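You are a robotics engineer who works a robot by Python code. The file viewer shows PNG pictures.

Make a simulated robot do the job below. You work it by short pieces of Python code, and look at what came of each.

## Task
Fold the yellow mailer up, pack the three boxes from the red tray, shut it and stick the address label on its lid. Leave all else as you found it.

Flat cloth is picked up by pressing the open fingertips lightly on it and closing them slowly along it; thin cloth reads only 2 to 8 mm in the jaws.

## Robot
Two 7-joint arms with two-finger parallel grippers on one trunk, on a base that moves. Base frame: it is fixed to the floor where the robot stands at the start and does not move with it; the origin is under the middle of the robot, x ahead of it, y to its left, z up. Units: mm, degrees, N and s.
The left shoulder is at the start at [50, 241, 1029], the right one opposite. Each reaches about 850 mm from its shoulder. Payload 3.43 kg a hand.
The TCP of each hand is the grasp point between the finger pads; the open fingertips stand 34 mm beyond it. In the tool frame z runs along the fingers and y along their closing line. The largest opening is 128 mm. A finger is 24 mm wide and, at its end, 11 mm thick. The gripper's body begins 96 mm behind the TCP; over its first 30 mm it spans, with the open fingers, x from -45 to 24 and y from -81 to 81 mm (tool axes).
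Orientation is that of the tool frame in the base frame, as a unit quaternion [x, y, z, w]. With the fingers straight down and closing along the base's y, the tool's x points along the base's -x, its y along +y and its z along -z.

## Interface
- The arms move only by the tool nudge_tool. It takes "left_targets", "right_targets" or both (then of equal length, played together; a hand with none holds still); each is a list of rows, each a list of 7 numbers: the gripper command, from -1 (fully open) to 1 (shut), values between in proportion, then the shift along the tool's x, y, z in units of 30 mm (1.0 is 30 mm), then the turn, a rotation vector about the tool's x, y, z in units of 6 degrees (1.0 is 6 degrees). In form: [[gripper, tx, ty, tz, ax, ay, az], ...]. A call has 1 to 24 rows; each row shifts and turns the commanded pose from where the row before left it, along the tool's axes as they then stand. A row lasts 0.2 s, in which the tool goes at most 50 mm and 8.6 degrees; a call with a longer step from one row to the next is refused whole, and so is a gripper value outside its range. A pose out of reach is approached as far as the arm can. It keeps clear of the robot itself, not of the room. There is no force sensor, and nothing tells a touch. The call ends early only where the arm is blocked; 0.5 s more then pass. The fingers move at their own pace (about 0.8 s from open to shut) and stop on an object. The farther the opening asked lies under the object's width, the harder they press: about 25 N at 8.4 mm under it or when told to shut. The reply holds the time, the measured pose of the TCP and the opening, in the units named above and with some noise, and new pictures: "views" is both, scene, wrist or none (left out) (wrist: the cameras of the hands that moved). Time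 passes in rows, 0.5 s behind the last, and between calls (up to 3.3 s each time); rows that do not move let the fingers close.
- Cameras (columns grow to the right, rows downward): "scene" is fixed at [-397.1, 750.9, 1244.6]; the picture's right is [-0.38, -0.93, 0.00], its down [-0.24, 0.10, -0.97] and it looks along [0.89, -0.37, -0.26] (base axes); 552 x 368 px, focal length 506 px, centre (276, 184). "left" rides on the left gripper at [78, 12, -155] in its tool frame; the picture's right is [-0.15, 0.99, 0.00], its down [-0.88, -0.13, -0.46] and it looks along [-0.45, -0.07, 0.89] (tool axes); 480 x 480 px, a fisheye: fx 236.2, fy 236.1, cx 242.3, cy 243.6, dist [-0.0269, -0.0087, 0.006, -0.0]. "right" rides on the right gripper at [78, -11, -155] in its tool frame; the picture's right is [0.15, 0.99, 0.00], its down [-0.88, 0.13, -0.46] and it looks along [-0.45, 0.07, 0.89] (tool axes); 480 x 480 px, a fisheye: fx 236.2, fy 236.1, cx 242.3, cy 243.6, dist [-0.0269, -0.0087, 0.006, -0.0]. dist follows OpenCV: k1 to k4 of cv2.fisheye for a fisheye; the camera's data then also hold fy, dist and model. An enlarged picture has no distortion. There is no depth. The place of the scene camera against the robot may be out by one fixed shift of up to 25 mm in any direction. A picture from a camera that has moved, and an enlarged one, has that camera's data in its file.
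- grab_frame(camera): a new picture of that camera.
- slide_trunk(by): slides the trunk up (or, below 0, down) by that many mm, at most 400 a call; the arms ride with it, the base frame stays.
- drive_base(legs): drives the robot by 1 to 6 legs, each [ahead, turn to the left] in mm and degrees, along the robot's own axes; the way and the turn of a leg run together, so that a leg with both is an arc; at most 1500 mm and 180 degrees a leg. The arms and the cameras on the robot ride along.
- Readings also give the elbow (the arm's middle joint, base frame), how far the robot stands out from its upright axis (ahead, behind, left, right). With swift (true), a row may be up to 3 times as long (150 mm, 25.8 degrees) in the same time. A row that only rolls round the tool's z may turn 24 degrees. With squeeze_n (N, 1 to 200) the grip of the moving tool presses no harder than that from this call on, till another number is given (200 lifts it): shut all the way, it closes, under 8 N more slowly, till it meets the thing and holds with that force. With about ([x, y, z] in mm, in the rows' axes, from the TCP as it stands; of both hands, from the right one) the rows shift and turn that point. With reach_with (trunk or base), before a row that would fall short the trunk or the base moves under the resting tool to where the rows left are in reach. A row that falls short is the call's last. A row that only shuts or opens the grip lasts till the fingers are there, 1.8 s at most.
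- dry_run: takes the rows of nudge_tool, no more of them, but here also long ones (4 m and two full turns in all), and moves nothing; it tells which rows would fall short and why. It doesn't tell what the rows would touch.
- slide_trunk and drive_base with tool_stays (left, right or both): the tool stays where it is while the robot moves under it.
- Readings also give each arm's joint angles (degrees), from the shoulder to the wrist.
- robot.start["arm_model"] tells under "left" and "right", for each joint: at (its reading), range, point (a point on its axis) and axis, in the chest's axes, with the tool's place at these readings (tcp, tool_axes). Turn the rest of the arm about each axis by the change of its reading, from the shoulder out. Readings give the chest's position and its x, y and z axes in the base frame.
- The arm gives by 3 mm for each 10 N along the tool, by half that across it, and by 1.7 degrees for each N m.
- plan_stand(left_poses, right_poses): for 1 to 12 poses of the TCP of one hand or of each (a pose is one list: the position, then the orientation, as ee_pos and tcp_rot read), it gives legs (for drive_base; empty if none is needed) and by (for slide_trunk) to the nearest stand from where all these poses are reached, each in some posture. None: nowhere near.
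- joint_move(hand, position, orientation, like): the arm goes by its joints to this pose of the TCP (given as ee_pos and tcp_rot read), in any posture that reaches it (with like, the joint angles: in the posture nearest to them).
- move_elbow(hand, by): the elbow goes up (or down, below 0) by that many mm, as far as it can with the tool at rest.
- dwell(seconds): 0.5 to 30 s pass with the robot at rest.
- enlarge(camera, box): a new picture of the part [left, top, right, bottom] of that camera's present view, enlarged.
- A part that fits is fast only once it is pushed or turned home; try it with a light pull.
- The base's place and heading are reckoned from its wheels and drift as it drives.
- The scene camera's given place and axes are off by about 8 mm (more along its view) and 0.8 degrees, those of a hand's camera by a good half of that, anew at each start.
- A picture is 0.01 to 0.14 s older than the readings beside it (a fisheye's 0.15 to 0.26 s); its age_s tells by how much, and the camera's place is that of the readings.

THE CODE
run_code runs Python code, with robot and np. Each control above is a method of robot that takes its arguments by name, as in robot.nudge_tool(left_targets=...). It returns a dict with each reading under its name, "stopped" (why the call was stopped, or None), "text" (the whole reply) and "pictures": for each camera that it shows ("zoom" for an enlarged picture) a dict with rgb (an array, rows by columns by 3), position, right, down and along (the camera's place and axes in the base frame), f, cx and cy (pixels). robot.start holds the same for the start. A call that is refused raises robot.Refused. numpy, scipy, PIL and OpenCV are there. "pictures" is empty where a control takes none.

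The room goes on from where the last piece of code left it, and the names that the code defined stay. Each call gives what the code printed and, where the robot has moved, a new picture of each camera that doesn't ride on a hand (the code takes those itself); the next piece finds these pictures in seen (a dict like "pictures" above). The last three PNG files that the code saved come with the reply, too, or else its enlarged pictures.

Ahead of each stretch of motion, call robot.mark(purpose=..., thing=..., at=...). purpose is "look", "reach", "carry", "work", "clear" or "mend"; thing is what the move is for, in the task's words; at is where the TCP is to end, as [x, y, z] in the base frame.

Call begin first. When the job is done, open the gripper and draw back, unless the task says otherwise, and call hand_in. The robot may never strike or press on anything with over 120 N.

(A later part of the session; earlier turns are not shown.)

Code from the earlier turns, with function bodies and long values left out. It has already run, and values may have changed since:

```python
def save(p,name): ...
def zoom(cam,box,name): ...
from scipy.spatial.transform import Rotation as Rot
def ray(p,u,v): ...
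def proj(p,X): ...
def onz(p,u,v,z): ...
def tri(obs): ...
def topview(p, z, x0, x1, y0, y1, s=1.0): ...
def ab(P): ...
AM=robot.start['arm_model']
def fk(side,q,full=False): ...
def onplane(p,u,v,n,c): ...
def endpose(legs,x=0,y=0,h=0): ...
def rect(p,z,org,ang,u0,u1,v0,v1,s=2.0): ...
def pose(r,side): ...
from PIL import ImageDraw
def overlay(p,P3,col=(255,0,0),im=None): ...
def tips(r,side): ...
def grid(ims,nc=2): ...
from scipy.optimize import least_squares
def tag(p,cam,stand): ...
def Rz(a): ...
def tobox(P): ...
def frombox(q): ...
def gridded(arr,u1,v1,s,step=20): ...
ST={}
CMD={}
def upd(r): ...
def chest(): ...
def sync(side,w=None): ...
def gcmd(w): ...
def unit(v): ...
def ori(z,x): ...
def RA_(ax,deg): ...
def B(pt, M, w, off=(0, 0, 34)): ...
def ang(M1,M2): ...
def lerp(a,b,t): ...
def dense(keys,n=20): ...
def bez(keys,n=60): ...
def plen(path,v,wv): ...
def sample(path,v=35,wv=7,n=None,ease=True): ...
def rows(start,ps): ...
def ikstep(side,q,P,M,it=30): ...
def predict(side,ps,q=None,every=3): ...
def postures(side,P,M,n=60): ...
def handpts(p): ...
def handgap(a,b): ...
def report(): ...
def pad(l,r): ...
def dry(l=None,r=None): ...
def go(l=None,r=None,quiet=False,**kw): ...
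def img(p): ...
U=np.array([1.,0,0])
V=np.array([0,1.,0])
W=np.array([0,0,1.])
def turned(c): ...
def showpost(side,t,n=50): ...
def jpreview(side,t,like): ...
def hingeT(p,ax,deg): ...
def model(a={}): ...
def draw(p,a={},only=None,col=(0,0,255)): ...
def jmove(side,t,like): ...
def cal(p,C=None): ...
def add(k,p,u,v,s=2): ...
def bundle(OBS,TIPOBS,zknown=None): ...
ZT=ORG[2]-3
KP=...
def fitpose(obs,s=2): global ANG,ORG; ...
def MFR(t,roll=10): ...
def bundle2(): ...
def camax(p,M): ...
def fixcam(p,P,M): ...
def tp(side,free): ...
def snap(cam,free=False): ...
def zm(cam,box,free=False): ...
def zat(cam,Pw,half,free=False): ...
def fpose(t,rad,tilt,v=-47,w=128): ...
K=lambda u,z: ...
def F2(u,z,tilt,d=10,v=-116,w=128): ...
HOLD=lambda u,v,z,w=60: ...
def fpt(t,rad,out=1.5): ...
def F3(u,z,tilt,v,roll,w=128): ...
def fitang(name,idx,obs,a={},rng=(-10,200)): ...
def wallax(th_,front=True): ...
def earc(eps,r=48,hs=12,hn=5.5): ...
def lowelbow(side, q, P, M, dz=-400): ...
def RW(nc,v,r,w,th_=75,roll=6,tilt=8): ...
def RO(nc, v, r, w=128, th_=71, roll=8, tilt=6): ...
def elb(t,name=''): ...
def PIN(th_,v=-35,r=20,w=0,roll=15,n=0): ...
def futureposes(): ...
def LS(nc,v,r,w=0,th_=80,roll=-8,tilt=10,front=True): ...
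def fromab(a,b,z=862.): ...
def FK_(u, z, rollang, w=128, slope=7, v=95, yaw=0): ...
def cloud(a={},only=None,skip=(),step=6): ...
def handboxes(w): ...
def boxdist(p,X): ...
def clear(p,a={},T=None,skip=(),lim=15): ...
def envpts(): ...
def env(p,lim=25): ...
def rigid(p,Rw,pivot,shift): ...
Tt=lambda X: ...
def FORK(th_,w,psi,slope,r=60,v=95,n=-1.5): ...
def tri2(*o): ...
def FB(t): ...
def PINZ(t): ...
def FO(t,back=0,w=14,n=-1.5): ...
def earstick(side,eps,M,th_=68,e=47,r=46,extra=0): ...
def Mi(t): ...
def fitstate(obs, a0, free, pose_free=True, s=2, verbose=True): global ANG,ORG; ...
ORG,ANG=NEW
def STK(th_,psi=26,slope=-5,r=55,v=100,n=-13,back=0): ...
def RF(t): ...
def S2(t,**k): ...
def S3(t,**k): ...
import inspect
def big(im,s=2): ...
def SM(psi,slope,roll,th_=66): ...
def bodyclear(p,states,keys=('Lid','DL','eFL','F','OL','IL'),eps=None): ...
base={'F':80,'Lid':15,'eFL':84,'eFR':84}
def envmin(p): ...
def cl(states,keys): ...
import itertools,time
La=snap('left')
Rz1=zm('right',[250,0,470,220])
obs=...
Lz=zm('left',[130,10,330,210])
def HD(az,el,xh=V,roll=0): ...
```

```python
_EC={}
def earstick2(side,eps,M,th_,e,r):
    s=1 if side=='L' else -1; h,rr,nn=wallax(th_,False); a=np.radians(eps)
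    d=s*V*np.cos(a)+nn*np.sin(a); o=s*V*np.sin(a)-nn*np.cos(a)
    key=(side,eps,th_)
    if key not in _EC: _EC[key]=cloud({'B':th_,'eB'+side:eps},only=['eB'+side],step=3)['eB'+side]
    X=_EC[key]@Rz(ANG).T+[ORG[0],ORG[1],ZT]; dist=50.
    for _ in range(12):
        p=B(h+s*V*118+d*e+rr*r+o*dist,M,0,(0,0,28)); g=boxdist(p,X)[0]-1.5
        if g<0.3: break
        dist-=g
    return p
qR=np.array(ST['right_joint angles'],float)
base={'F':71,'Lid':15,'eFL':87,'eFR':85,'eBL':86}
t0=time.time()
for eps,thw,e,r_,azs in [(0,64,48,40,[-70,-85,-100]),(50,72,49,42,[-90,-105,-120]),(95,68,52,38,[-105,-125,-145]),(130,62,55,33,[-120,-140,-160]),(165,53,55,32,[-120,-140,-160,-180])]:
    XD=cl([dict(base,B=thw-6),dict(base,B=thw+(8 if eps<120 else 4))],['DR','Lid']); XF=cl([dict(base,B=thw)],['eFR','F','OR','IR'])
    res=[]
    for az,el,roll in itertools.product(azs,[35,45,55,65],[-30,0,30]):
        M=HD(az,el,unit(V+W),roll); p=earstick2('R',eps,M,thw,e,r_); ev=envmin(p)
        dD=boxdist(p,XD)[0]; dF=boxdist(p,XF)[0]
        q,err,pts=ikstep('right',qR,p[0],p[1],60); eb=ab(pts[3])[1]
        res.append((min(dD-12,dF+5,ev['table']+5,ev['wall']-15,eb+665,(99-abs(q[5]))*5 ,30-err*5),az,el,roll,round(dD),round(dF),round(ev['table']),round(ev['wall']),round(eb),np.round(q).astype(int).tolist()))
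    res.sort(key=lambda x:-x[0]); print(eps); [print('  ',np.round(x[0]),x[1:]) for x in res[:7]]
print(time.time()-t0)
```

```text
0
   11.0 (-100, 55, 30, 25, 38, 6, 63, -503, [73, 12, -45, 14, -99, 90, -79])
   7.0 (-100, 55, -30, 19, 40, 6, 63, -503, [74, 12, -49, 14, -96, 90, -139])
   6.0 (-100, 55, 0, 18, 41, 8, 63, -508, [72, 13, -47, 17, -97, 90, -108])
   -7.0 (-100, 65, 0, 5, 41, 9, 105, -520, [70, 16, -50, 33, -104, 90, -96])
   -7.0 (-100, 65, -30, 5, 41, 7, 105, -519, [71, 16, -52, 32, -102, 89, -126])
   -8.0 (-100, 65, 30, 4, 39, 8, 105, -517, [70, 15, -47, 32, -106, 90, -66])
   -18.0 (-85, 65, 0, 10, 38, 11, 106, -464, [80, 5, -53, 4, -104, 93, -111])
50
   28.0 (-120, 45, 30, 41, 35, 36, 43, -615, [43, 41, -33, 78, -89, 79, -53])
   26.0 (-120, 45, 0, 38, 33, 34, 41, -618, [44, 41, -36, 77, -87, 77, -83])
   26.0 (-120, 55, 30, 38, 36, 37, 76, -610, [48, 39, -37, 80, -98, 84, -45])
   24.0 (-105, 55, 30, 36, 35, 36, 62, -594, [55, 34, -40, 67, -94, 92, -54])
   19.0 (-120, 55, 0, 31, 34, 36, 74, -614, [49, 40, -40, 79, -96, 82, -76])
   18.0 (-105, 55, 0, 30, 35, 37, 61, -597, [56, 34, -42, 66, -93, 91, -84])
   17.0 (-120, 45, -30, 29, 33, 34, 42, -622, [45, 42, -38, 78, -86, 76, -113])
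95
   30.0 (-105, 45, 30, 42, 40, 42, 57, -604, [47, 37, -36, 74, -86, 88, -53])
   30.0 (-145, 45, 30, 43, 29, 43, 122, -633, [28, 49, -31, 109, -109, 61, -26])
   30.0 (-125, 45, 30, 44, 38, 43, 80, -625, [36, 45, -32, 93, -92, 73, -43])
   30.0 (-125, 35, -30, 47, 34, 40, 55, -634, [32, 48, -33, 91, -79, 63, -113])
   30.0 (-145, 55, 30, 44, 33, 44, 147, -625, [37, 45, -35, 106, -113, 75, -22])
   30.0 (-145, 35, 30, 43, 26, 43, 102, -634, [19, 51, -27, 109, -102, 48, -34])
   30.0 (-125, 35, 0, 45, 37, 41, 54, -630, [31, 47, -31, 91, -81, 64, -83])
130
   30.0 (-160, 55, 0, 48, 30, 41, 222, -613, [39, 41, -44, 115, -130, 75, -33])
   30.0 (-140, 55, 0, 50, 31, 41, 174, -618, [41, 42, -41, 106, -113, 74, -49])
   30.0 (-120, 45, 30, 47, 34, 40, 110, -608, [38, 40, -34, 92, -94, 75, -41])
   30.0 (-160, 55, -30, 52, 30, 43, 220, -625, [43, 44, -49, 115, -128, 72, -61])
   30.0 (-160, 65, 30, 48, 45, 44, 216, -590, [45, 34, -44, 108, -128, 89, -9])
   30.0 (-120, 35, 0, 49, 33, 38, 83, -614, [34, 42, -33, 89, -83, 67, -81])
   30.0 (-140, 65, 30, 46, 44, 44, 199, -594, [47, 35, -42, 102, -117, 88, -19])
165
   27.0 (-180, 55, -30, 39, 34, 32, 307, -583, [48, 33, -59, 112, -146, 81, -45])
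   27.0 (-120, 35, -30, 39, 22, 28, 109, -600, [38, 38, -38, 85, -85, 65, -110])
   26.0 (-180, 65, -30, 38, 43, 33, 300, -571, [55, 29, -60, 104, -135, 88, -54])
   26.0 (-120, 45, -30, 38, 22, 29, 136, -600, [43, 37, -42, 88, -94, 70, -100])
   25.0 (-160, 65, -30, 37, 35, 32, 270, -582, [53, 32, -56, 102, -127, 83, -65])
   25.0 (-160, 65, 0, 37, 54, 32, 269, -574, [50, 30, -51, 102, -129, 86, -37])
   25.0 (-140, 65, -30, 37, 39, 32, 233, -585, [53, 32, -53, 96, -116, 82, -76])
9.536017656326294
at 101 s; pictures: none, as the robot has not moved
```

```python
for eps,thw,e,r_,azs in [(0,64,64,46,[-95,-103,-110,-118]),(0,64,58,52,[-95,-103,-110,-118]),(25,68,58,46,[-100,-110,-120])]:
    XD=cl([dict(base,B=thw-6),dict(base,B=thw+(8 if eps<120 else 4))],['DR','Lid']); XF=cl([dict(base,B=thw)],['eFR','F','OR','IR'])
    res=[]
    for az,el,roll in itertools.product(azs,[38,44,50,56],[0,30,50]):
        M=HD(az,el,unit(V+W),roll); p=earstick2('R',eps,M,thw,e,r_); ev=envmin(p)
        dD=boxdist(p,XD)[0]; dF=boxdist(p,XF)[0]
        q,err,pts=ikstep('right',qR,p[0],p[1],60); eb=ab(pts[3])[1]
        res.append((min(dD-8,dF+5,ev['table']+8,ev['wall']-15,eb+665,(99-abs(q[5]))*5 ,30-err*5,q[3]-10),az,el,roll,round(dD),round(dF),round(ev['table']),round(ev['wall']),round(eb),np.round(q).astype(int).tolist(),np.round(tobox(p[0]+p[1][:,2]*34))))
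    res.sort(key=lambda x:-x[0]); print(eps); [print('  ',np.round(x[0]),x[1:]) for x in res[:6]]
```

```text
0
   27.0 (-110, 56, 30, 35, 34, 19, 54, -560, [62, 25, -42, 45, -99, 88, -64], array([ 120., -179.,   27.]))
   26.0 (-110, 56, 0, 34, 37, 18, 55, -560, [63, 25, -44, 44, -97, 87, -94], array([ 123., -179.,   26.]))
   24.0 (-103, 56, 30, 39, 33, 19, 50, -544, [67, 21, -43, 34, -99, 92, -69], array([ 118., -179.,   28.]))
   23.0 (-103, 56, 0, 36, 36, 19, 51, -542, [68, 21, -46, 33, -97, 91, -100], array([ 120., -179.,   27.]))
   22.0 (-110, 56, 50, 30, 36, 17, 55, -556, [62, 24, -40, 44, -101, 89, -44], array([ 122., -179.,   26.]))
   22.0 (-118, 50, 30, 38, 41, 14, 41, -568, [57, 27, -38, 49, -96, 82, -64], array([ 131., -179.,   22.]))
0
   27.0 (-110, 56, 0, 35, 41, 24, 61, -560, [63, 25, -44, 45, -97, 88, -93], array([ 124., -173.,   32.]))
   26.0 (-118, 50, 0, 37, 48, 18, 48, -569, [58, 27, -41, 50, -94, 82, -93], array([ 134., -173.,   28.]))
   26.0 (-110, 56, 30, 34, 40, 23, 61, -556, [63, 24, -42, 45, -99, 88, -63], array([ 125., -173.,   31.]))
   26.0 (-118, 50, 30, 37, 47, 18, 48, -565, [58, 26, -38, 49, -96, 82, -63], array([ 136., -173.,   27.]))
   25.0 (-118, 56, 0, 33, 42, 23, 68, -573, [59, 28, -43, 55, -99, 84, -87], array([ 126., -173.,   31.]))
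   25.0 (-103, 56, 0, 37, 40, 25, 57, -543, [68, 21, -46, 35, -97, 91, -98], array([ 122., -173.,   33.]))
25
   30.0 (-110, 56, 30, 40, 34, 34, 55, -588, [57, 32, -40, 61, -97, 90, -56], array([  87., -175.,   42.]))
   30.0 (-120, 56, 30, 40, 34, 34, 64, -598, [53, 35, -38, 70, -99, 85, -50], array([  89., -176.,   42.]))
   30.0 (-110, 56, 0, 41, 32, 33, 54, -589, [58, 32, -43, 60, -95, 89, -87], array([  90., -176.,   41.]))
   30.0 (-120, 56, 0, 41, 31, 32, 63, -601, [54, 35, -41, 69, -97, 83, -81], array([  93., -178.,   40.]))
   28.0 (-120, 50, 30, 44, 33, 33, 43, -602, [50, 36, -36, 69, -94, 82, -54], array([  89., -175.,   42.]))
   28.0 (-120, 50, 50, 39, 32, 32, 43, -599, [49, 35, -34, 69, -95, 83, -34], array([  90., -176.,   42.]))
at 101 s; pictures: none, as the robot has not moved
```

```python
KP['sL1']=KP['L1']; KP['sL2']=KP['L2']
obs=[('eBL',2,Rz1,441,819),('eBL',3,Rz1,503,765),('eBL',4,Rz1,559,660),('eBL',0,Rz1,324,688),('sL1',None,Rz1,109,630),('sL2',None,Rz1,261,677),('IL',1,Rz1,136,44),('IL',2,Rz1,437,245),('OL',1,Rz1,67,349),
     ('sL1',None,La,490,170),('sL2',None,La,595,370),('eBL',4,La,568,603),('OL',2,La,832,515),('eBL',1,La,476,400)]
s2=fitstate(obs,dict(base,F=80,B=55,eBL=155),['B','eBL','OL'])
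for e_ in (150,155,160,165,170):
    X=cl([dict(B=s2['B'],eBL=e_)],['eBL']); print(e_,boxdist((np.array(ST['left_ee_pos']),CMD['left'][1],0),X))
big(draw(Rz1,s2,only=['eBL','B','base','OL'])).save('r.png');big(draw(La,s2,only=['eBL','B','base','OL'])).save('l.png')
```

```text
pose [674.5   -2.48 862.  ] 29.78 ab [ 608.75 -290.5   862.  ] {'F': 80, 'Lid': 15, 'eFL': 87, 'eFR': 85, 'eBL': 155.4, 'B': 54.5, 'OL': 1.9} 
 res [-1.6 -1.9 -2.2 -0.7 -9.5  0.4  1.  -0.2  0.2  0.7 -1.   0.2 -0.1  0.5  0.1 -0.5  0.7  1.   2.  -0.1  2.   0.7  4.8  0.1 -5.1  1.5  3.8 -1.2]
150 (np.float64(-0.7254533917395563), 'f+')
155 (np.float64(2.476185430289473), 'f+')
160 (np.float64(5.326572466913703), 'f+')
165 (np.float64(8.869138188210119), 'f+')
170 (np.float64(12.51705233929072), 'f+')
at 101 s; pictures: r.png, l.png
```

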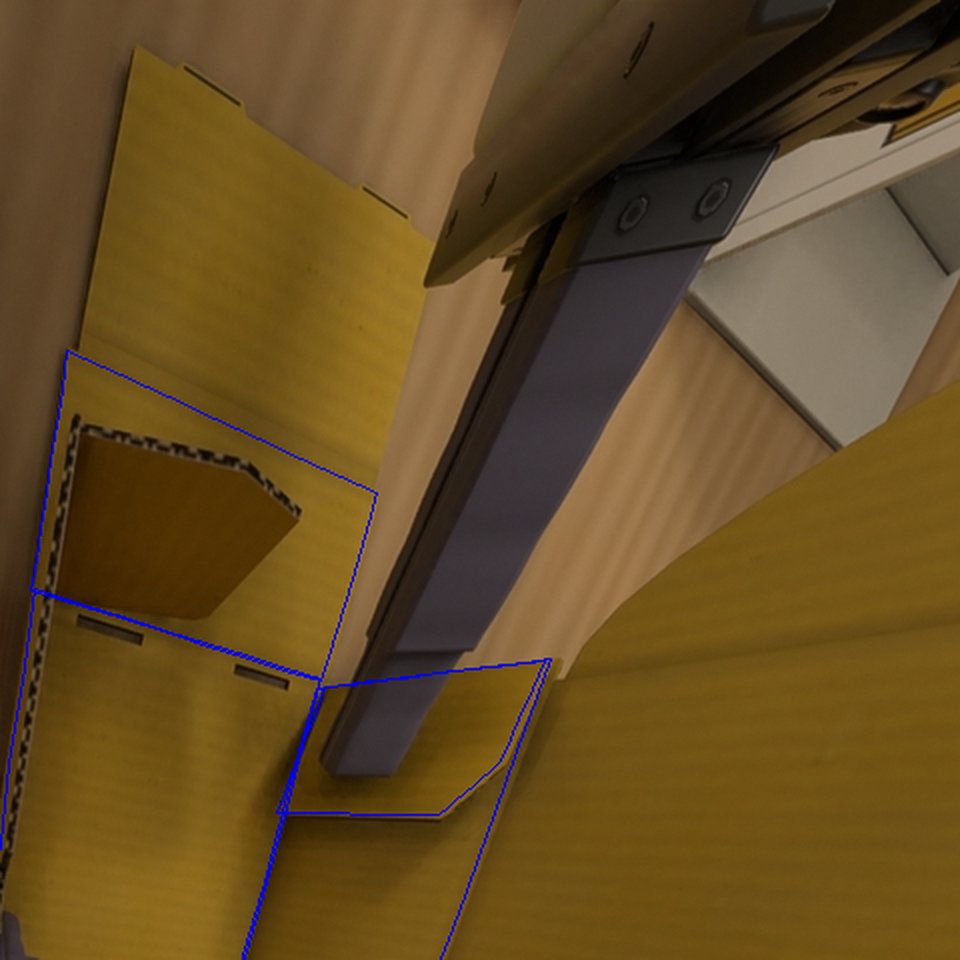

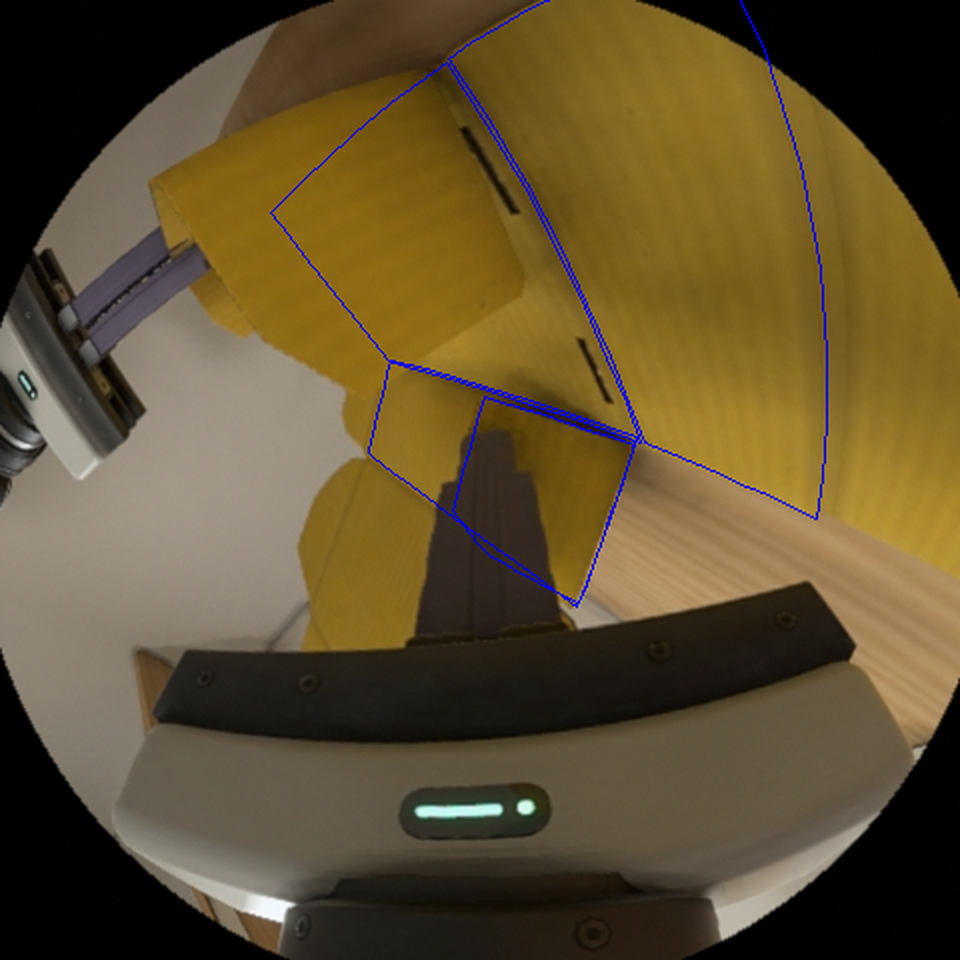

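```python
kp=earstick2('L',167,SM(22,28,-45),52,55,32)
def TIP(u,v,z,M,w=0): return B((u,v,z),M,w)
MLH=HD(100,68,-U)
kL=[kp,earstick2('L',140,HD(115,38,-U),60,55,36),earstick2('L',112,HD(113,46,-U),64,54,44),earstick2('L',92,HD(110,54,-U),64,50,60),TIP(28,128,104,HD(105,62,-U)),TIP(5,75,100,MLH),TIP(-5,48,55,MLH),TIP(-5,45,2.0,MLH)]
lA=[lerp(CMD['left'],kp,0.55),kp]+sample(dense(kL),v=30,wv=8)
print(len(lA))
full=dict(base,B=64)
for p in lA: print(np.round(tobox(p[0]+p[1][:,2]*34)),clear(p,full,skip=('base','slotL-40','slotL40'),lim=25),env(p),round(handgap(p,CMD['right'])))
predict('left',lA)
SR=[(0,64,62,48,-110,55,25),(25,68,58,46,-114,55,25),(50,71,54,43,-120,53,25),(73,70,53,40,-126,52,20),(95,68,53,38,-132,52,15),(113,65,54,35,-139,53,8),(130,61,55,33,-146,55,0),(148,56,55,32,-153,58,-6),(166,52,55,32,-158,60,-12)]
EKR=[earstick2('R',eps,HD(az,el,unit(V+W),ro),thw,e,r_) for eps,thw,e,r_,az,el,ro in SR]
c=CMD['right']; 
def along(p,d,w=None): return (p[0]+p[1][:,2]*d,p[1],p[2] if w is None else w)
o1=along(c,-5,25); o2=along(c,-75,25)
kR=[o1,o2,TIP(-20,-120,125,HD(-135,72,V)),TIP(75,-200,100,HD(-122,68,unit(V+W),12)),TIP(112,-202,62,HD(-116,63,unit(V+W),20)),along(EKR[0],-3)]
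rA=sample(dense(kR),v=36,wv=8)
print(len(rA))
for p in rA: print(np.round(tobox(p[0]+p[1][:,2]*34)),clear(p,full,skip=('base',),lim=25),env(p,30))
predict('right',rA,every=2)
```

```text
16
[71. 66. 42.] ['B/f+ 9', 'eBL/f+thick -8'] [] 136
[76. 63. 41.] ['B/f+ 5', 'eBL/f+thick -9'] [] 137
[72. 66. 43.] ['B/f+ 8', 'eBL/f+thick -9'] [] 133
[66. 72. 47.] ['B/f+ 16', 'eBL/f+thick -8'] [] 126
[59. 78. 51.] ['B/f+ 24', 'eBL/f+thick -8'] [] 122
[51. 97. 58.] ['eBL/f+ -5'] [] 124
[ 53. 118.  67.] ['eBL/f- -5'] [] 134
[ 50. 128.  82.] ['eBL/f- -4'] [] 135
[ 30. 128. 101.] ['eBL/f+ 15'] [] 122
[ 19. 106. 102.] ['eBL/f+ 15'] [] 98
[  8.  82. 100.] [] [] 75
[ 1. 65. 83.] [] [] 58
[-4. 51. 60.] [] [] 49
[-5. 47. 33.] [] [] 48
[-5. 46. 12.] [] ['table 7'] 48
[-5. 45.  2.] ['eFL/f+thick 24'] ['table -3'] 48
left 0 [ 22  42 -45 116  49 -38  54] err 0 elbow ab [ 429.  255. 1004.] wrist [ 577.   -5. 1034.]
left 3 [ 21  40 -41 120  43 -49  69] err 0 elbow ab [426. 244. 993.] wrist [ 566.  -15. 1057.]
left 6 [ 31  41 -39 125  53 -75  78] err 0 elbow ab [ 463.  240. 1019.] wrist [ 577.  -13. 1133.]
left 9 [ 48  30 -45 121  62 -98  86] err 0 elbow ab [ 527.  178. 1048.] wrist [ 584.  -72. 1205.]
left 12 [ 50  21 -55 113  56 -96  89] err 0 elbow ab [ 534.  125. 1038.] wrist [ 575. -142. 1169.]
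left 15 [ 45  21 -59 109  50 -89  86] err 0 elbow ab [ 516.  131. 1017.] wrist [ 575. -148. 1111.]
13
[-84. -29.  43.] ['F/f- -0'] []
[-89. -38.  76.] ['F/f- -0'] []
[-79. -56.  97.] ['F/f- 15'] []
[-56. -81. 108.] [] []
[ -33. -106.  119.] [] []
[  -9. -129.  122.] [] []
[  16. -151.  115.] [] []
[  42. -172.  109.] [] []
[  68. -194.  102.] [] []
[  92. -201.   82.] [] []
[ 113. -199.   58.] ['eBR/f- 4'] []
[ 119. -185.   39.] ['eBR/f- 1'] []
[ 121. -178.   31.] ['eBR/f- 2'] ['table 23']
right 0 [  44   42  -50  126 -113   94  -41] err 0 elbow ab [ 309. -617. 1055.] wrist [ 488. -399. 1159.]
right 2 [  50   44  -44  126 -104   99  -42] err 0 elbow ab [ 317. -630. 1081.] wrist [ 492. -424. 1213.]
right 4 [  55   45  -43  115 -103  100  -51] err 0 elbow ab [ 325. -635. 1100.] wrist [ 532. -464. 1235.]
right 6 [  58   43  -42   99 -103   99  -56] err 0 elbow ab [ 339. -628. 1104.] wrist [ 587. -513. 1229.]
right 8 [  61   38  -42   78 -104   97  -60] err 0 elbow ab [ 365. -612. 1110.] wrist [ 644. -566. 1212.]
right 10 [  63   29  -42   56 -103   91  -65] err 0 elbow ab [ 397. -580. 1107.] wrist [ 693. -599. 1155.]
right 12 [ 62  26 -40  46 -99  89 -68] err 0 elbow ab [ 405. -563. 1097.] wrist [ 702. -608. 1111.]
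at 101 s; pictures: none, as the robot has not moved
```

```python
MLH=HD(100,62,-U)
kL=[kp,earstick2('L',140,HD(115,38,-U),60,55,36),earstick2('L',112,HD(113,45,-U),64,54,44),earstick2('L',92,HD(110,50,-U),64,50,60),TIP(26,126,104,HD(105,55,-U)),TIP(3,72,100,HD(102,59,-U)),TIP(-5,42,55,MLH),TIP(-5,35,1.5,MLH)]
lA=[lerp(CMD['left'],kp,0.55),kp]+sample(dense(kL),v=30,wv=8)
o1=along(c,-3,30); o2=along(c,-72,30)
kR=[o1,o2,TIP(-15,-110,112,HD(-135,70,V)),TIP(75,-205,96,HD(-124,68,unit(V+W),12)),TIP(118,-207,62,HD(-117,64,unit(V+W),20)),TIP(128,-184,36,HD(-111,57,unit(V+W),25))]
rm=sample(dense(kR),v=36,wv=8)
rA=[c]*5+[(c[0],c[1],30)]*3+rm
lA=lA+[lA[-1]]*(len(rA)-len(lA)); print(len(lA),len(rA))
for p,q_ in zip(lA,rA): print(np.round(tobox(p[0]+p[1][:,2]*34)),clear(p,full,skip=('base','eBL','B'),lim=25),'|',np.round(tobox(q_[0]+q_[1][:,2]*34)),round(q_[2]),clear(q_,full,lim=20),env(q_,30),round(handgap(p,q_)))
predict('left',lA); predict('right',rA,every=2)
```

```text
21 21
[71. 66. 42.] [] | [-80. -23.  20.] 0 ['base/f+ 14', 'F/f-thick -7'] ['table 15'] 136
[76. 63. 41.] [] | [-80. -23.  20.] 0 ['base/f+ 14', 'F/f-thick -7'] ['table 15'] 137
[72. 66. 43.] [] | [-80. -23.  20.] 0 ['base/f+ 14', 'F/f-thick -7'] ['table 15'] 133
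[66. 72. 47.] [] | [-80. -23.  20.] 0 ['base/f+ 14', 'F/f-thick -7'] ['table 15'] 126
[59. 78. 50.] [] | [-80. -23.  20.] 0 ['base/f+ 14', 'F/f-thick -7'] ['table 15'] 122
[51. 97. 58.] [] | [-80. -23.  20.] 30 ['base/f+ 17', 'F/f-thick 2'] ['table 13'] 125
[ 55. 120.  69.] [] | [-80. -23.  20.] 30 ['base/f+ 17', 'F/f-thick 2'] ['table 13'] 140
[ 45. 127.  86.] [] | [-80. -23.  20.] 30 ['base/f+ 17', 'F/f-thick 2'] ['table 13'] 139
[ 26. 125. 104.] [] | [-83. -29.  41.] 30 ['F/f- 2'] [] 132
[ 15. 100. 102.] [] | [-89. -37.  74.] 30 ['F/f- 2'] [] 115
[  5.  76. 100.] [] | [-77. -54.  93.] 24 ['F/f- 10'] [] 101
[-0. 59. 81.] [] | [-52. -77. 101.] 14 [] [] 104
[-4. 44. 58.] [] | [ -26. -100.  109.] 4 [] [] 117
[-5. 39. 31.] [] | [  -2. -124.  110.] 0 [] [] 143
[-5. 36. 11.] ['eFL/rail 24'] | [  21. -148.  105.] 0 [] [] 170
[-5. 35.  2.] ['eFL/rail 15'] | [  44. -173.  101.] 0 [] [] 191
[-5. 35.  2.] ['eFL/rail 15'] | [  68. -197.   97.] 0 [] [] 217
[-5. 35.  2.] ['eFL/rail 15'] | [  93. -206.   82.] 0 [] [] 227
[-5. 35.  2.] ['eFL/rail 15'] | [ 119. -206.   60.] 0 ['eBR/f- 12'] [] 227
[-5. 35.  2.] ['eFL/rail 15'] | [ 125. -191.   44.] 0 ['eBR/f- 9'] [] 220
[-5. 35.  2.] ['eFL/rail 15'] | [ 128. -184.   36.] 0 ['eBR/f- 9'] ['table 29'] 218
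left 0 [ 22  42 -45 116  49 -38  54] err 0 elbow ab [ 429.  255. 1004.] wrist [ 577.   -5. 1034.]
left 3 [ 21  40 -41 120  43 -49  69] err 0 elbow ab [426. 244. 993.] wrist [ 566.  -15. 1057.]
left 6 [ 30  42 -38 125  54 -72  77] err 0 elbow ab [ 457.  249. 1020.] wrist [ 577.   -4. 1130.]
left 9 [ 43  34 -42 125  60 -89  85] err 0 elbow ab [ 506.  202. 1035.] wrist [ 570.  -49. 1187.]
left 12 [ 45  23 -52 116  53 -91  87] err 0 elbow ab [ 518.  141. 1021.] wrist [ 569. -124. 1155.]
left 15 [ 40  23 -56 111  47 -83  84] err 0 elbow ab [ 500.  143. 1003.] wrist [ 569. -133. 1099.]
left 18 [ 40  23 -56 111  47 -83  84] err 0 elbow ab [ 500.  143. 1003.] wrist [ 569. -133. 1099.]
left 20 [ 40  23 -56 111  47 -83  84] err 0 elbow ab [ 500.  143. 1003.] wrist [ 569. -133. 1099.]
right 0 [  42   41  -52  124 -116   92  -42] err 0 elbow ab [ 307. -612. 1046.] wrist [ 492. -393. 1136.]
right 2 [  42   41  -52  124 -116   92  -42] err 0 elbow ab [ 307. -612. 1046.] wrist [ 492. -393. 1136.]
right 4 [  42   41  -52  124 -116   92  -42] err 0 elbow ab [ 307. -612. 1046.] wrist [ 492. -393. 1136.]
right 6 [  42   41  -52  124 -116   92  -42] err 0 elbow ab [ 307. -612. 1046.] wrist [ 492. -393. 1136.]
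right 8 [  44   42  -50  125 -113   94  -41] err 0 elbow ab [ 309. -617. 1054.] wrist [ 489. -399. 1157.]
right 10 [  49   44  -45  126 -105   99  -42] err 0 elbow ab [ 316. -629. 1079.] wrist [ 493. -423. 1208.]
right 12 [  53   45  -43  115 -104   97  -53] err 0 elbow ab [ 322. -633. 1092.] wrist [ 534. -463. 1222.]
right 14 [  56   43  -42   99 -104   96  -57] err 0 elbow ab [ 335. -628. 1098.] wrist [ 586. -514. 1217.]
right 16 [  60   38  -42   79 -104   96  -60] err 0 elbow ab [ 361. -614. 1107.] wrist [ 641. -568. 1207.]
right 18 [  65   29  -42   54 -104   92  -65] err 0 elbow ab [ 402. -577. 1113.] wrist [ 698. -597. 1161.]
right 20 [  64   24  -40   44 -101   89  -68] err 0 elbow ab [ 412. -559. 1105.] wrist [ 709. -605. 1122.]
at 101 s; pictures: none, as the robot has not moved
```

```python
robot.mark(purpose='work',thing='back left ear of the mailer',at=list(kp[0]))
go(lA[:2],None)
Rz0=zm('right',[250,0,470,220])
robot.mark(purpose='reach',thing='back right ear of the mailer',at=list(rA[-1][0]))
go(lA[2:17],rA[2:17])
La=snap('left'); Ra=snap('right')
s1=dict(base,B=63)
big(draw(La,s1)).save('l.png'); big(draw(Ra,s1)).save('r.png')
big(draw(Rz0,dict(base,B=52,eBL=167),only=['eBL','B'])).save('s.png')
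```

```text
left tcp box [65.58 90.45 57.07] off [-0.26 -0.5  -0.74] rot off [-0.1  -0.03  0.11] w 0.0 q [ 23  42 -45 115  50 -38  54] elbow ab [ 434.  252. 1004.]
right tcp box [-86.94 -30.92  54.07] off [-1.67  0.69  1.53] rot off [-0.24 -0.29 -0.22] w 2.4 q [  42   41  -52  124 -117   92  -41] elbow ab [ 305. -610. 1047.]
t 101.4 chest [226.6, -49.1, 1218.8]
left tcp box [-4.61 44.9  40.87] off [ 3.16 -5.82  9.35] rot off [-2.21 -1.13  0.26] w 0.0 q [ 39  22 -55 112  46 -82  84] elbow ab [ 498.  140. 1001.]
right tcp box [  55.45 -200.08  123.77] off [-5.05  7.59 -5.09] rot off [0.05 1.62 3.28] w 23.7 q [  61   38  -43   78 -103   97  -62] elbow ab [ 366. -612. 1107.]
t 104.9 chest [226.7, -48.9, 1218.5]
at 105 s; pictures: scene, l.png, r.png, s.png
```

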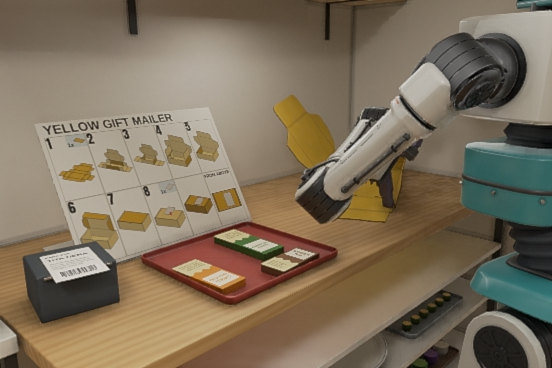

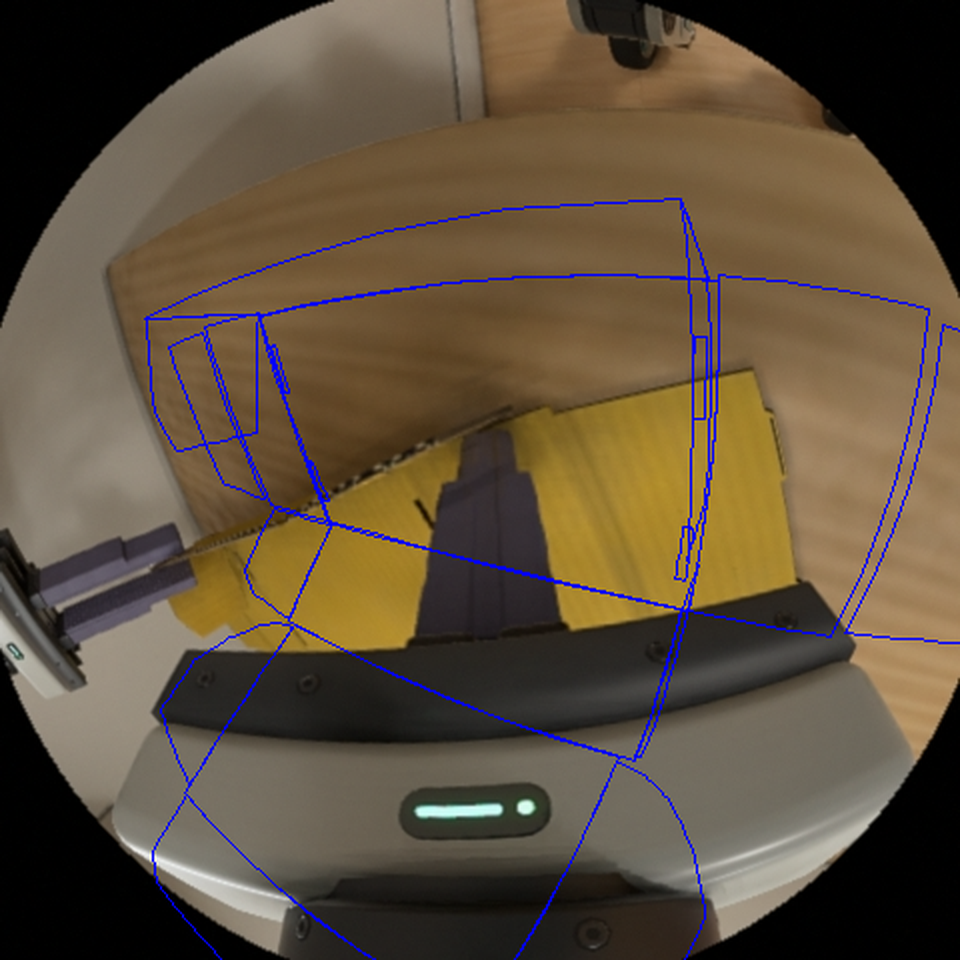

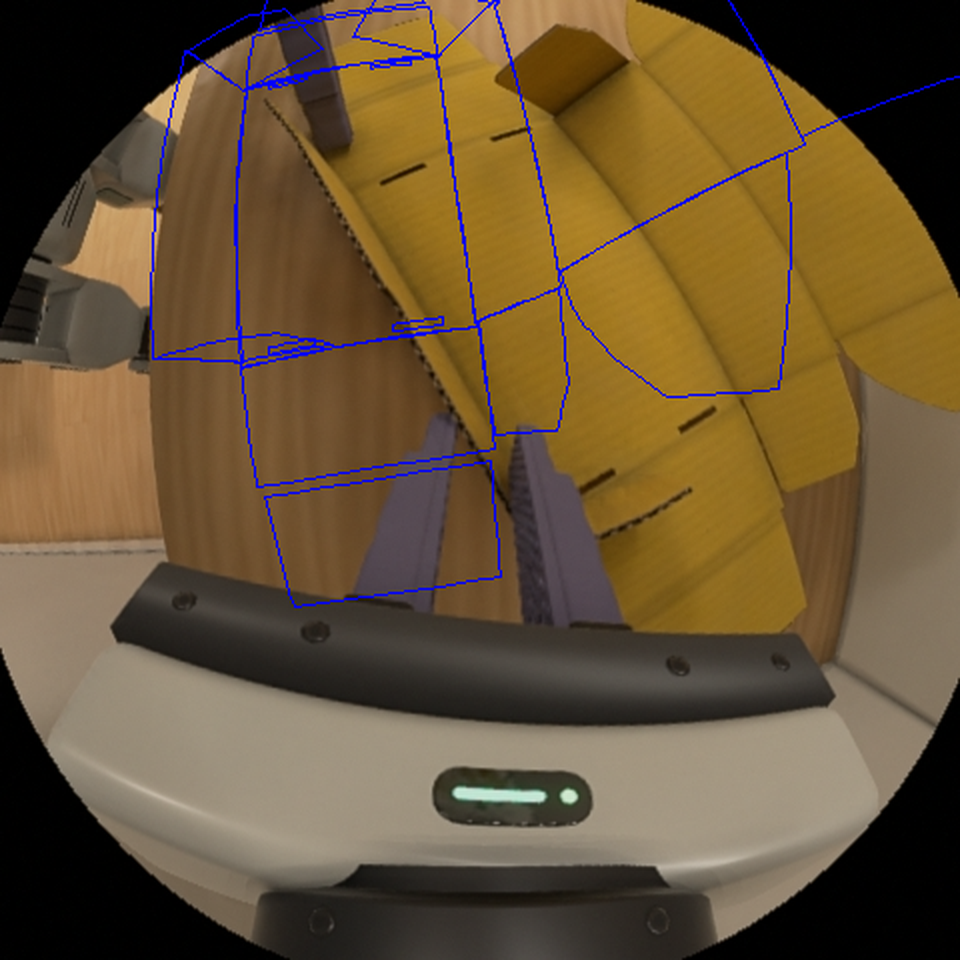

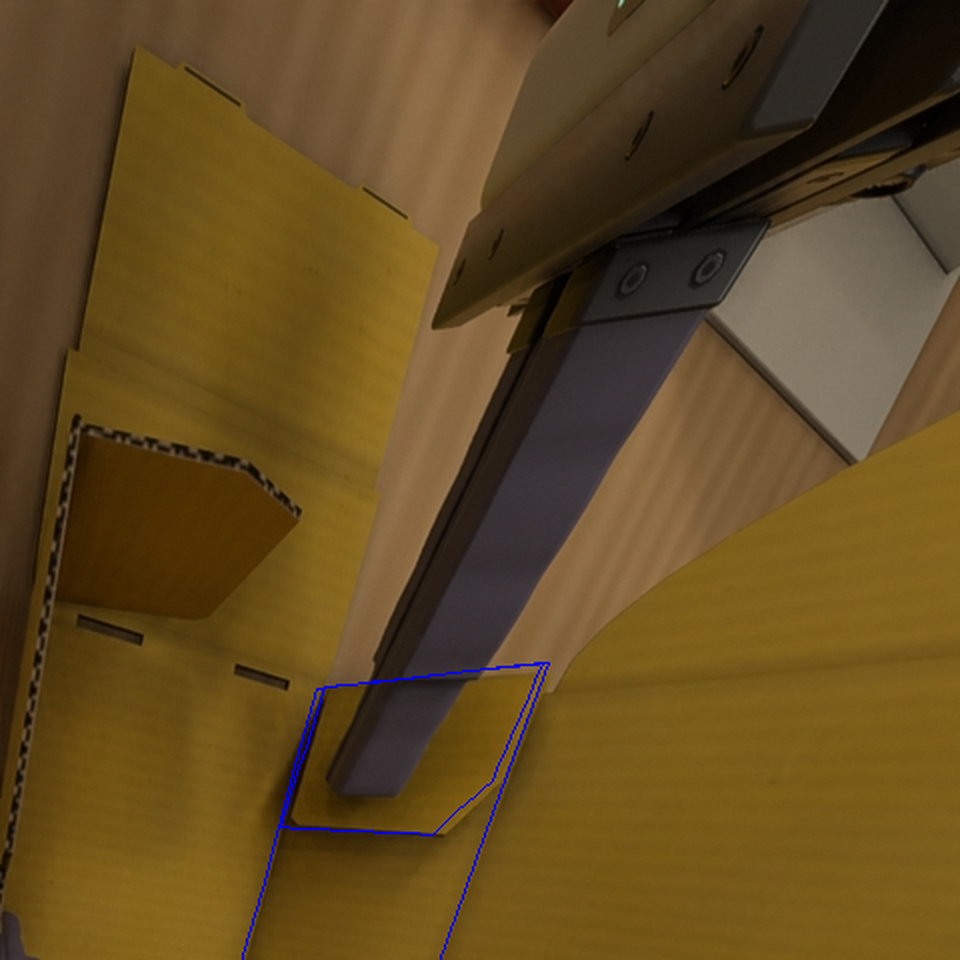

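```python
Sz=zat('scene',frombox((80,-100,90)),70); big(img(Sz)).save('s.png')
Lz=zm('left',[60,150,330,420]); big(img(Lz)).save('l.png')
big(img(Ra)).save('r.png')
```

```text
at 105 s; pictures: s.png, l.png, r.png
```

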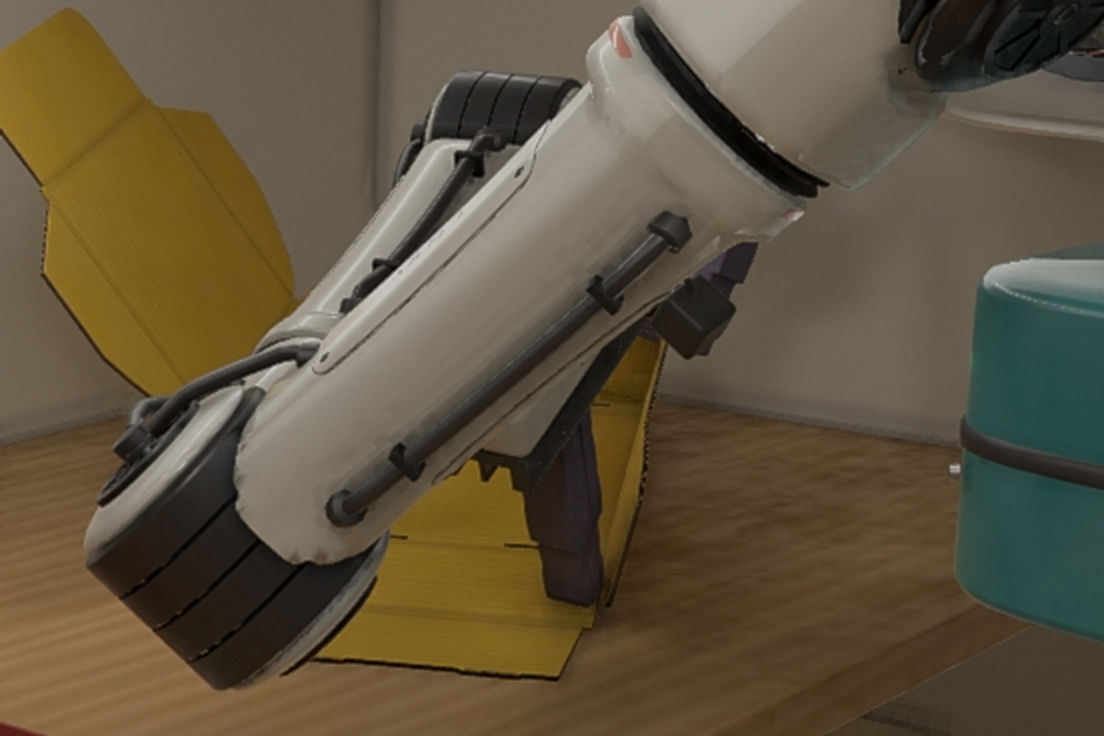

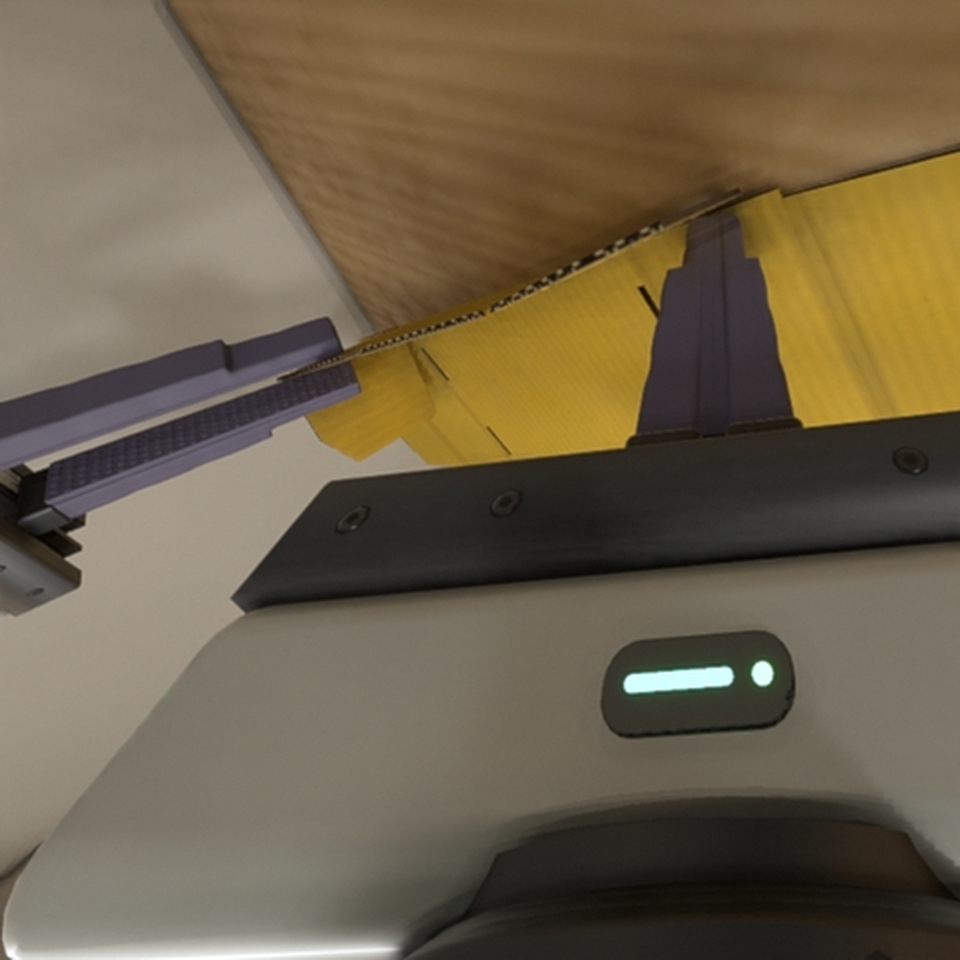

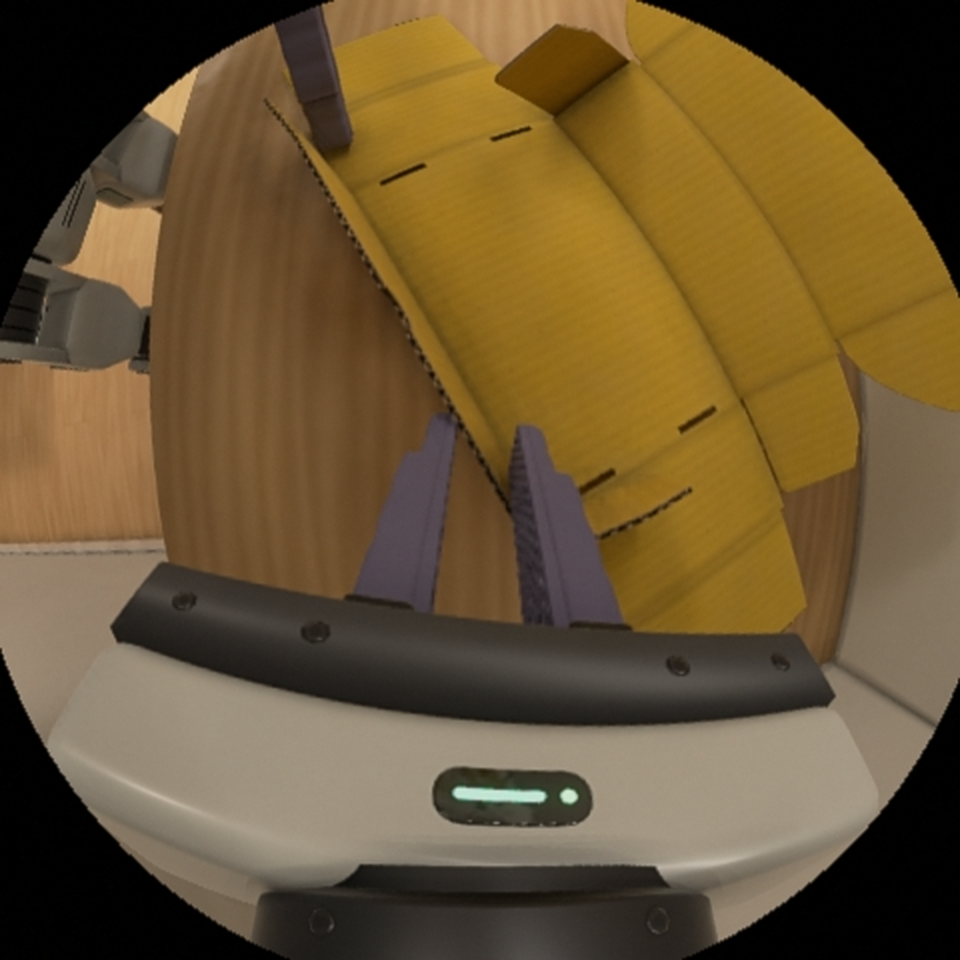

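```python
GOOD=(ORG.copy(),ANG)
def fit6(obs,a0,free,x0=None,s=2):
    def T(x): return Rot.from_euler('zyx',[x[3],x[4],x[5]],degrees=True).as_matrix() if False else (Rz(x[3])@RA_(V,x[4])@RA_(U,x[5])), np.array([x[0],x[1],ZT+x[2]])
    def res(x):
        R_,t=T(x); a=dict(a0); a.update(dict(zip(free,x[6:]))); m=model(a); out=[]
        for k,i,p,u,v in obs:
            X=R_@(KP[k] if i is None else m[k][i])+t; out+=list((proj(p,X)[0]-[u/s,v/s])/p['f']*np.linalg.norm(X-p['position']))
        return np.array(out+list((x[6:]-[a0.get(k,0) for k in free])*0.003))
    r=least_squares(res,list(x0 if x0 is not None else [ORG[0],ORG[1],0,ANG,0,0])+[a0.get(k,0.) for k in free],loss='soft_l1',f_scale=2)
    a=dict(a0); a.update({k:round(float(v),1) for k,v in zip(free,r.x[6:])})
    print('x',np.round(r.x[:6],1),'ab',np.round(ab([r.x[0],r.x[1],0])),a,'\n res',np.round(res(r.x)[:2*len(obs)],1))
    return T(r.x),a,r.x
def draw6(p,Tb,a,only=None,col=(0,0,255)):
    im=img(p); d=ImageDraw.Draw(im)
    for k,poly in model(a).items():
        if only and k not in only: continue
        pp=np.concatenate([np.linspace(poly[i],poly[(i+1)%len(poly)],8) for i in range(len(poly))])
        d.line([tuple(x) for x in proj(p,pp@Tb[0].T+Tb[1])],fill=col)
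    return im
obs=[('L1',None,Ra,403,174),('L2',None,Ra,511,134),('R1',None,Ra,597,481),('R2',None,Ra,697,419),('eBL',1,Ra,497,78),('eBL',2,Ra,560,26),('eBL',4,Ra,628,60),('eBR',1,Ra,787,490),('eBR',2,Ra,857,466),('eBR',4,Ra,838,350),('IL',2,Ra,445,16),
     ('R1',None,Lz,437,365),('R2',None,Lz,498,440),('OL',1,Lz,779,190),('IL',1,Sz,557,679),('OL',1,Sz,594,627),('L1',None,Sz,522,546),('Lid',2,Sz,42,190),('Lid',1,Sz,150,100),('eFL',1,Lz,739,191),('eFL',2,Ra,267,100),('F',1,Lz,279,379),('eFR',2,Ra,691,490)]
Tb,a6,x6=fit6(obs,dict(base,B=55,eFL=10),['B','Lid','eBL','eBR','F','eFL','eFR','OL','IL'],[ORG[0]+130,ORG[1]-60,20,ANG+25,0,-8])
big(draw6(Ra,Tb,a6)).save('r.png'); big(draw6(Lz,Tb,a6)).save('l.png'); big(draw6(Sz,Tb,a6)).save('s.png')
for s_ in ('left','right'):
    P=np.array(ST[s_+'_ee_pos']); M=Rot.from_quat(ST[s_+'_tcp_rot']).as_matrix(); print(s_,'tip in blank',np.round(Tb[0].T@(P+M[:,2]*34-Tb[1])),'\n',np.round(Tb[0].T@M,2))
```

```text
x [832.  -31.1  26.4  51.2  -0.7  -6.4] ab [ 739. -384.    0.] {'F': 76.8, 'Lid': 8.3, 'eFL': -4.9, 'eFR': 83.0, 'eBL': 83.9, 'B': 45.7, 'eBR': -0.7, 'OL': -2.1, 'IL': 8.5} 
 res [ 1.3  0.2  1.3 -0.4 -1.9  1.2  1.2 -0.6 -1.9  1.9  0.6 -0.8  2.3  0.9 -2.9  1.5 -2.1 -1.  -1.5  2.1 -4.8 -1.7 -0.4  1.9  0.9  3.5 -1.4  0.  -0.3  0.9 -1.7
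  0.6  5.9  1.   0.1 -0.4 -1.3 -1.2  2.1 -0.2 -0.8 -0.3 -0.2  0.3  0.3 -0.1]
left tip in blank [-67. 168.   5.] 
 [[-0.94  0.32 -0.1 ]
 [ 0.33  0.86 -0.4 ]
 [-0.04 -0.41 -0.91]]
right tip in blank [-88. -65.  60.] 
 [[ 0.55  0.79  0.26]
 [ 0.72 -0.61  0.34]
 [ 0.42  0.   -0.91]]
at 105 s; pictures: r.png, l.png, s.png
```

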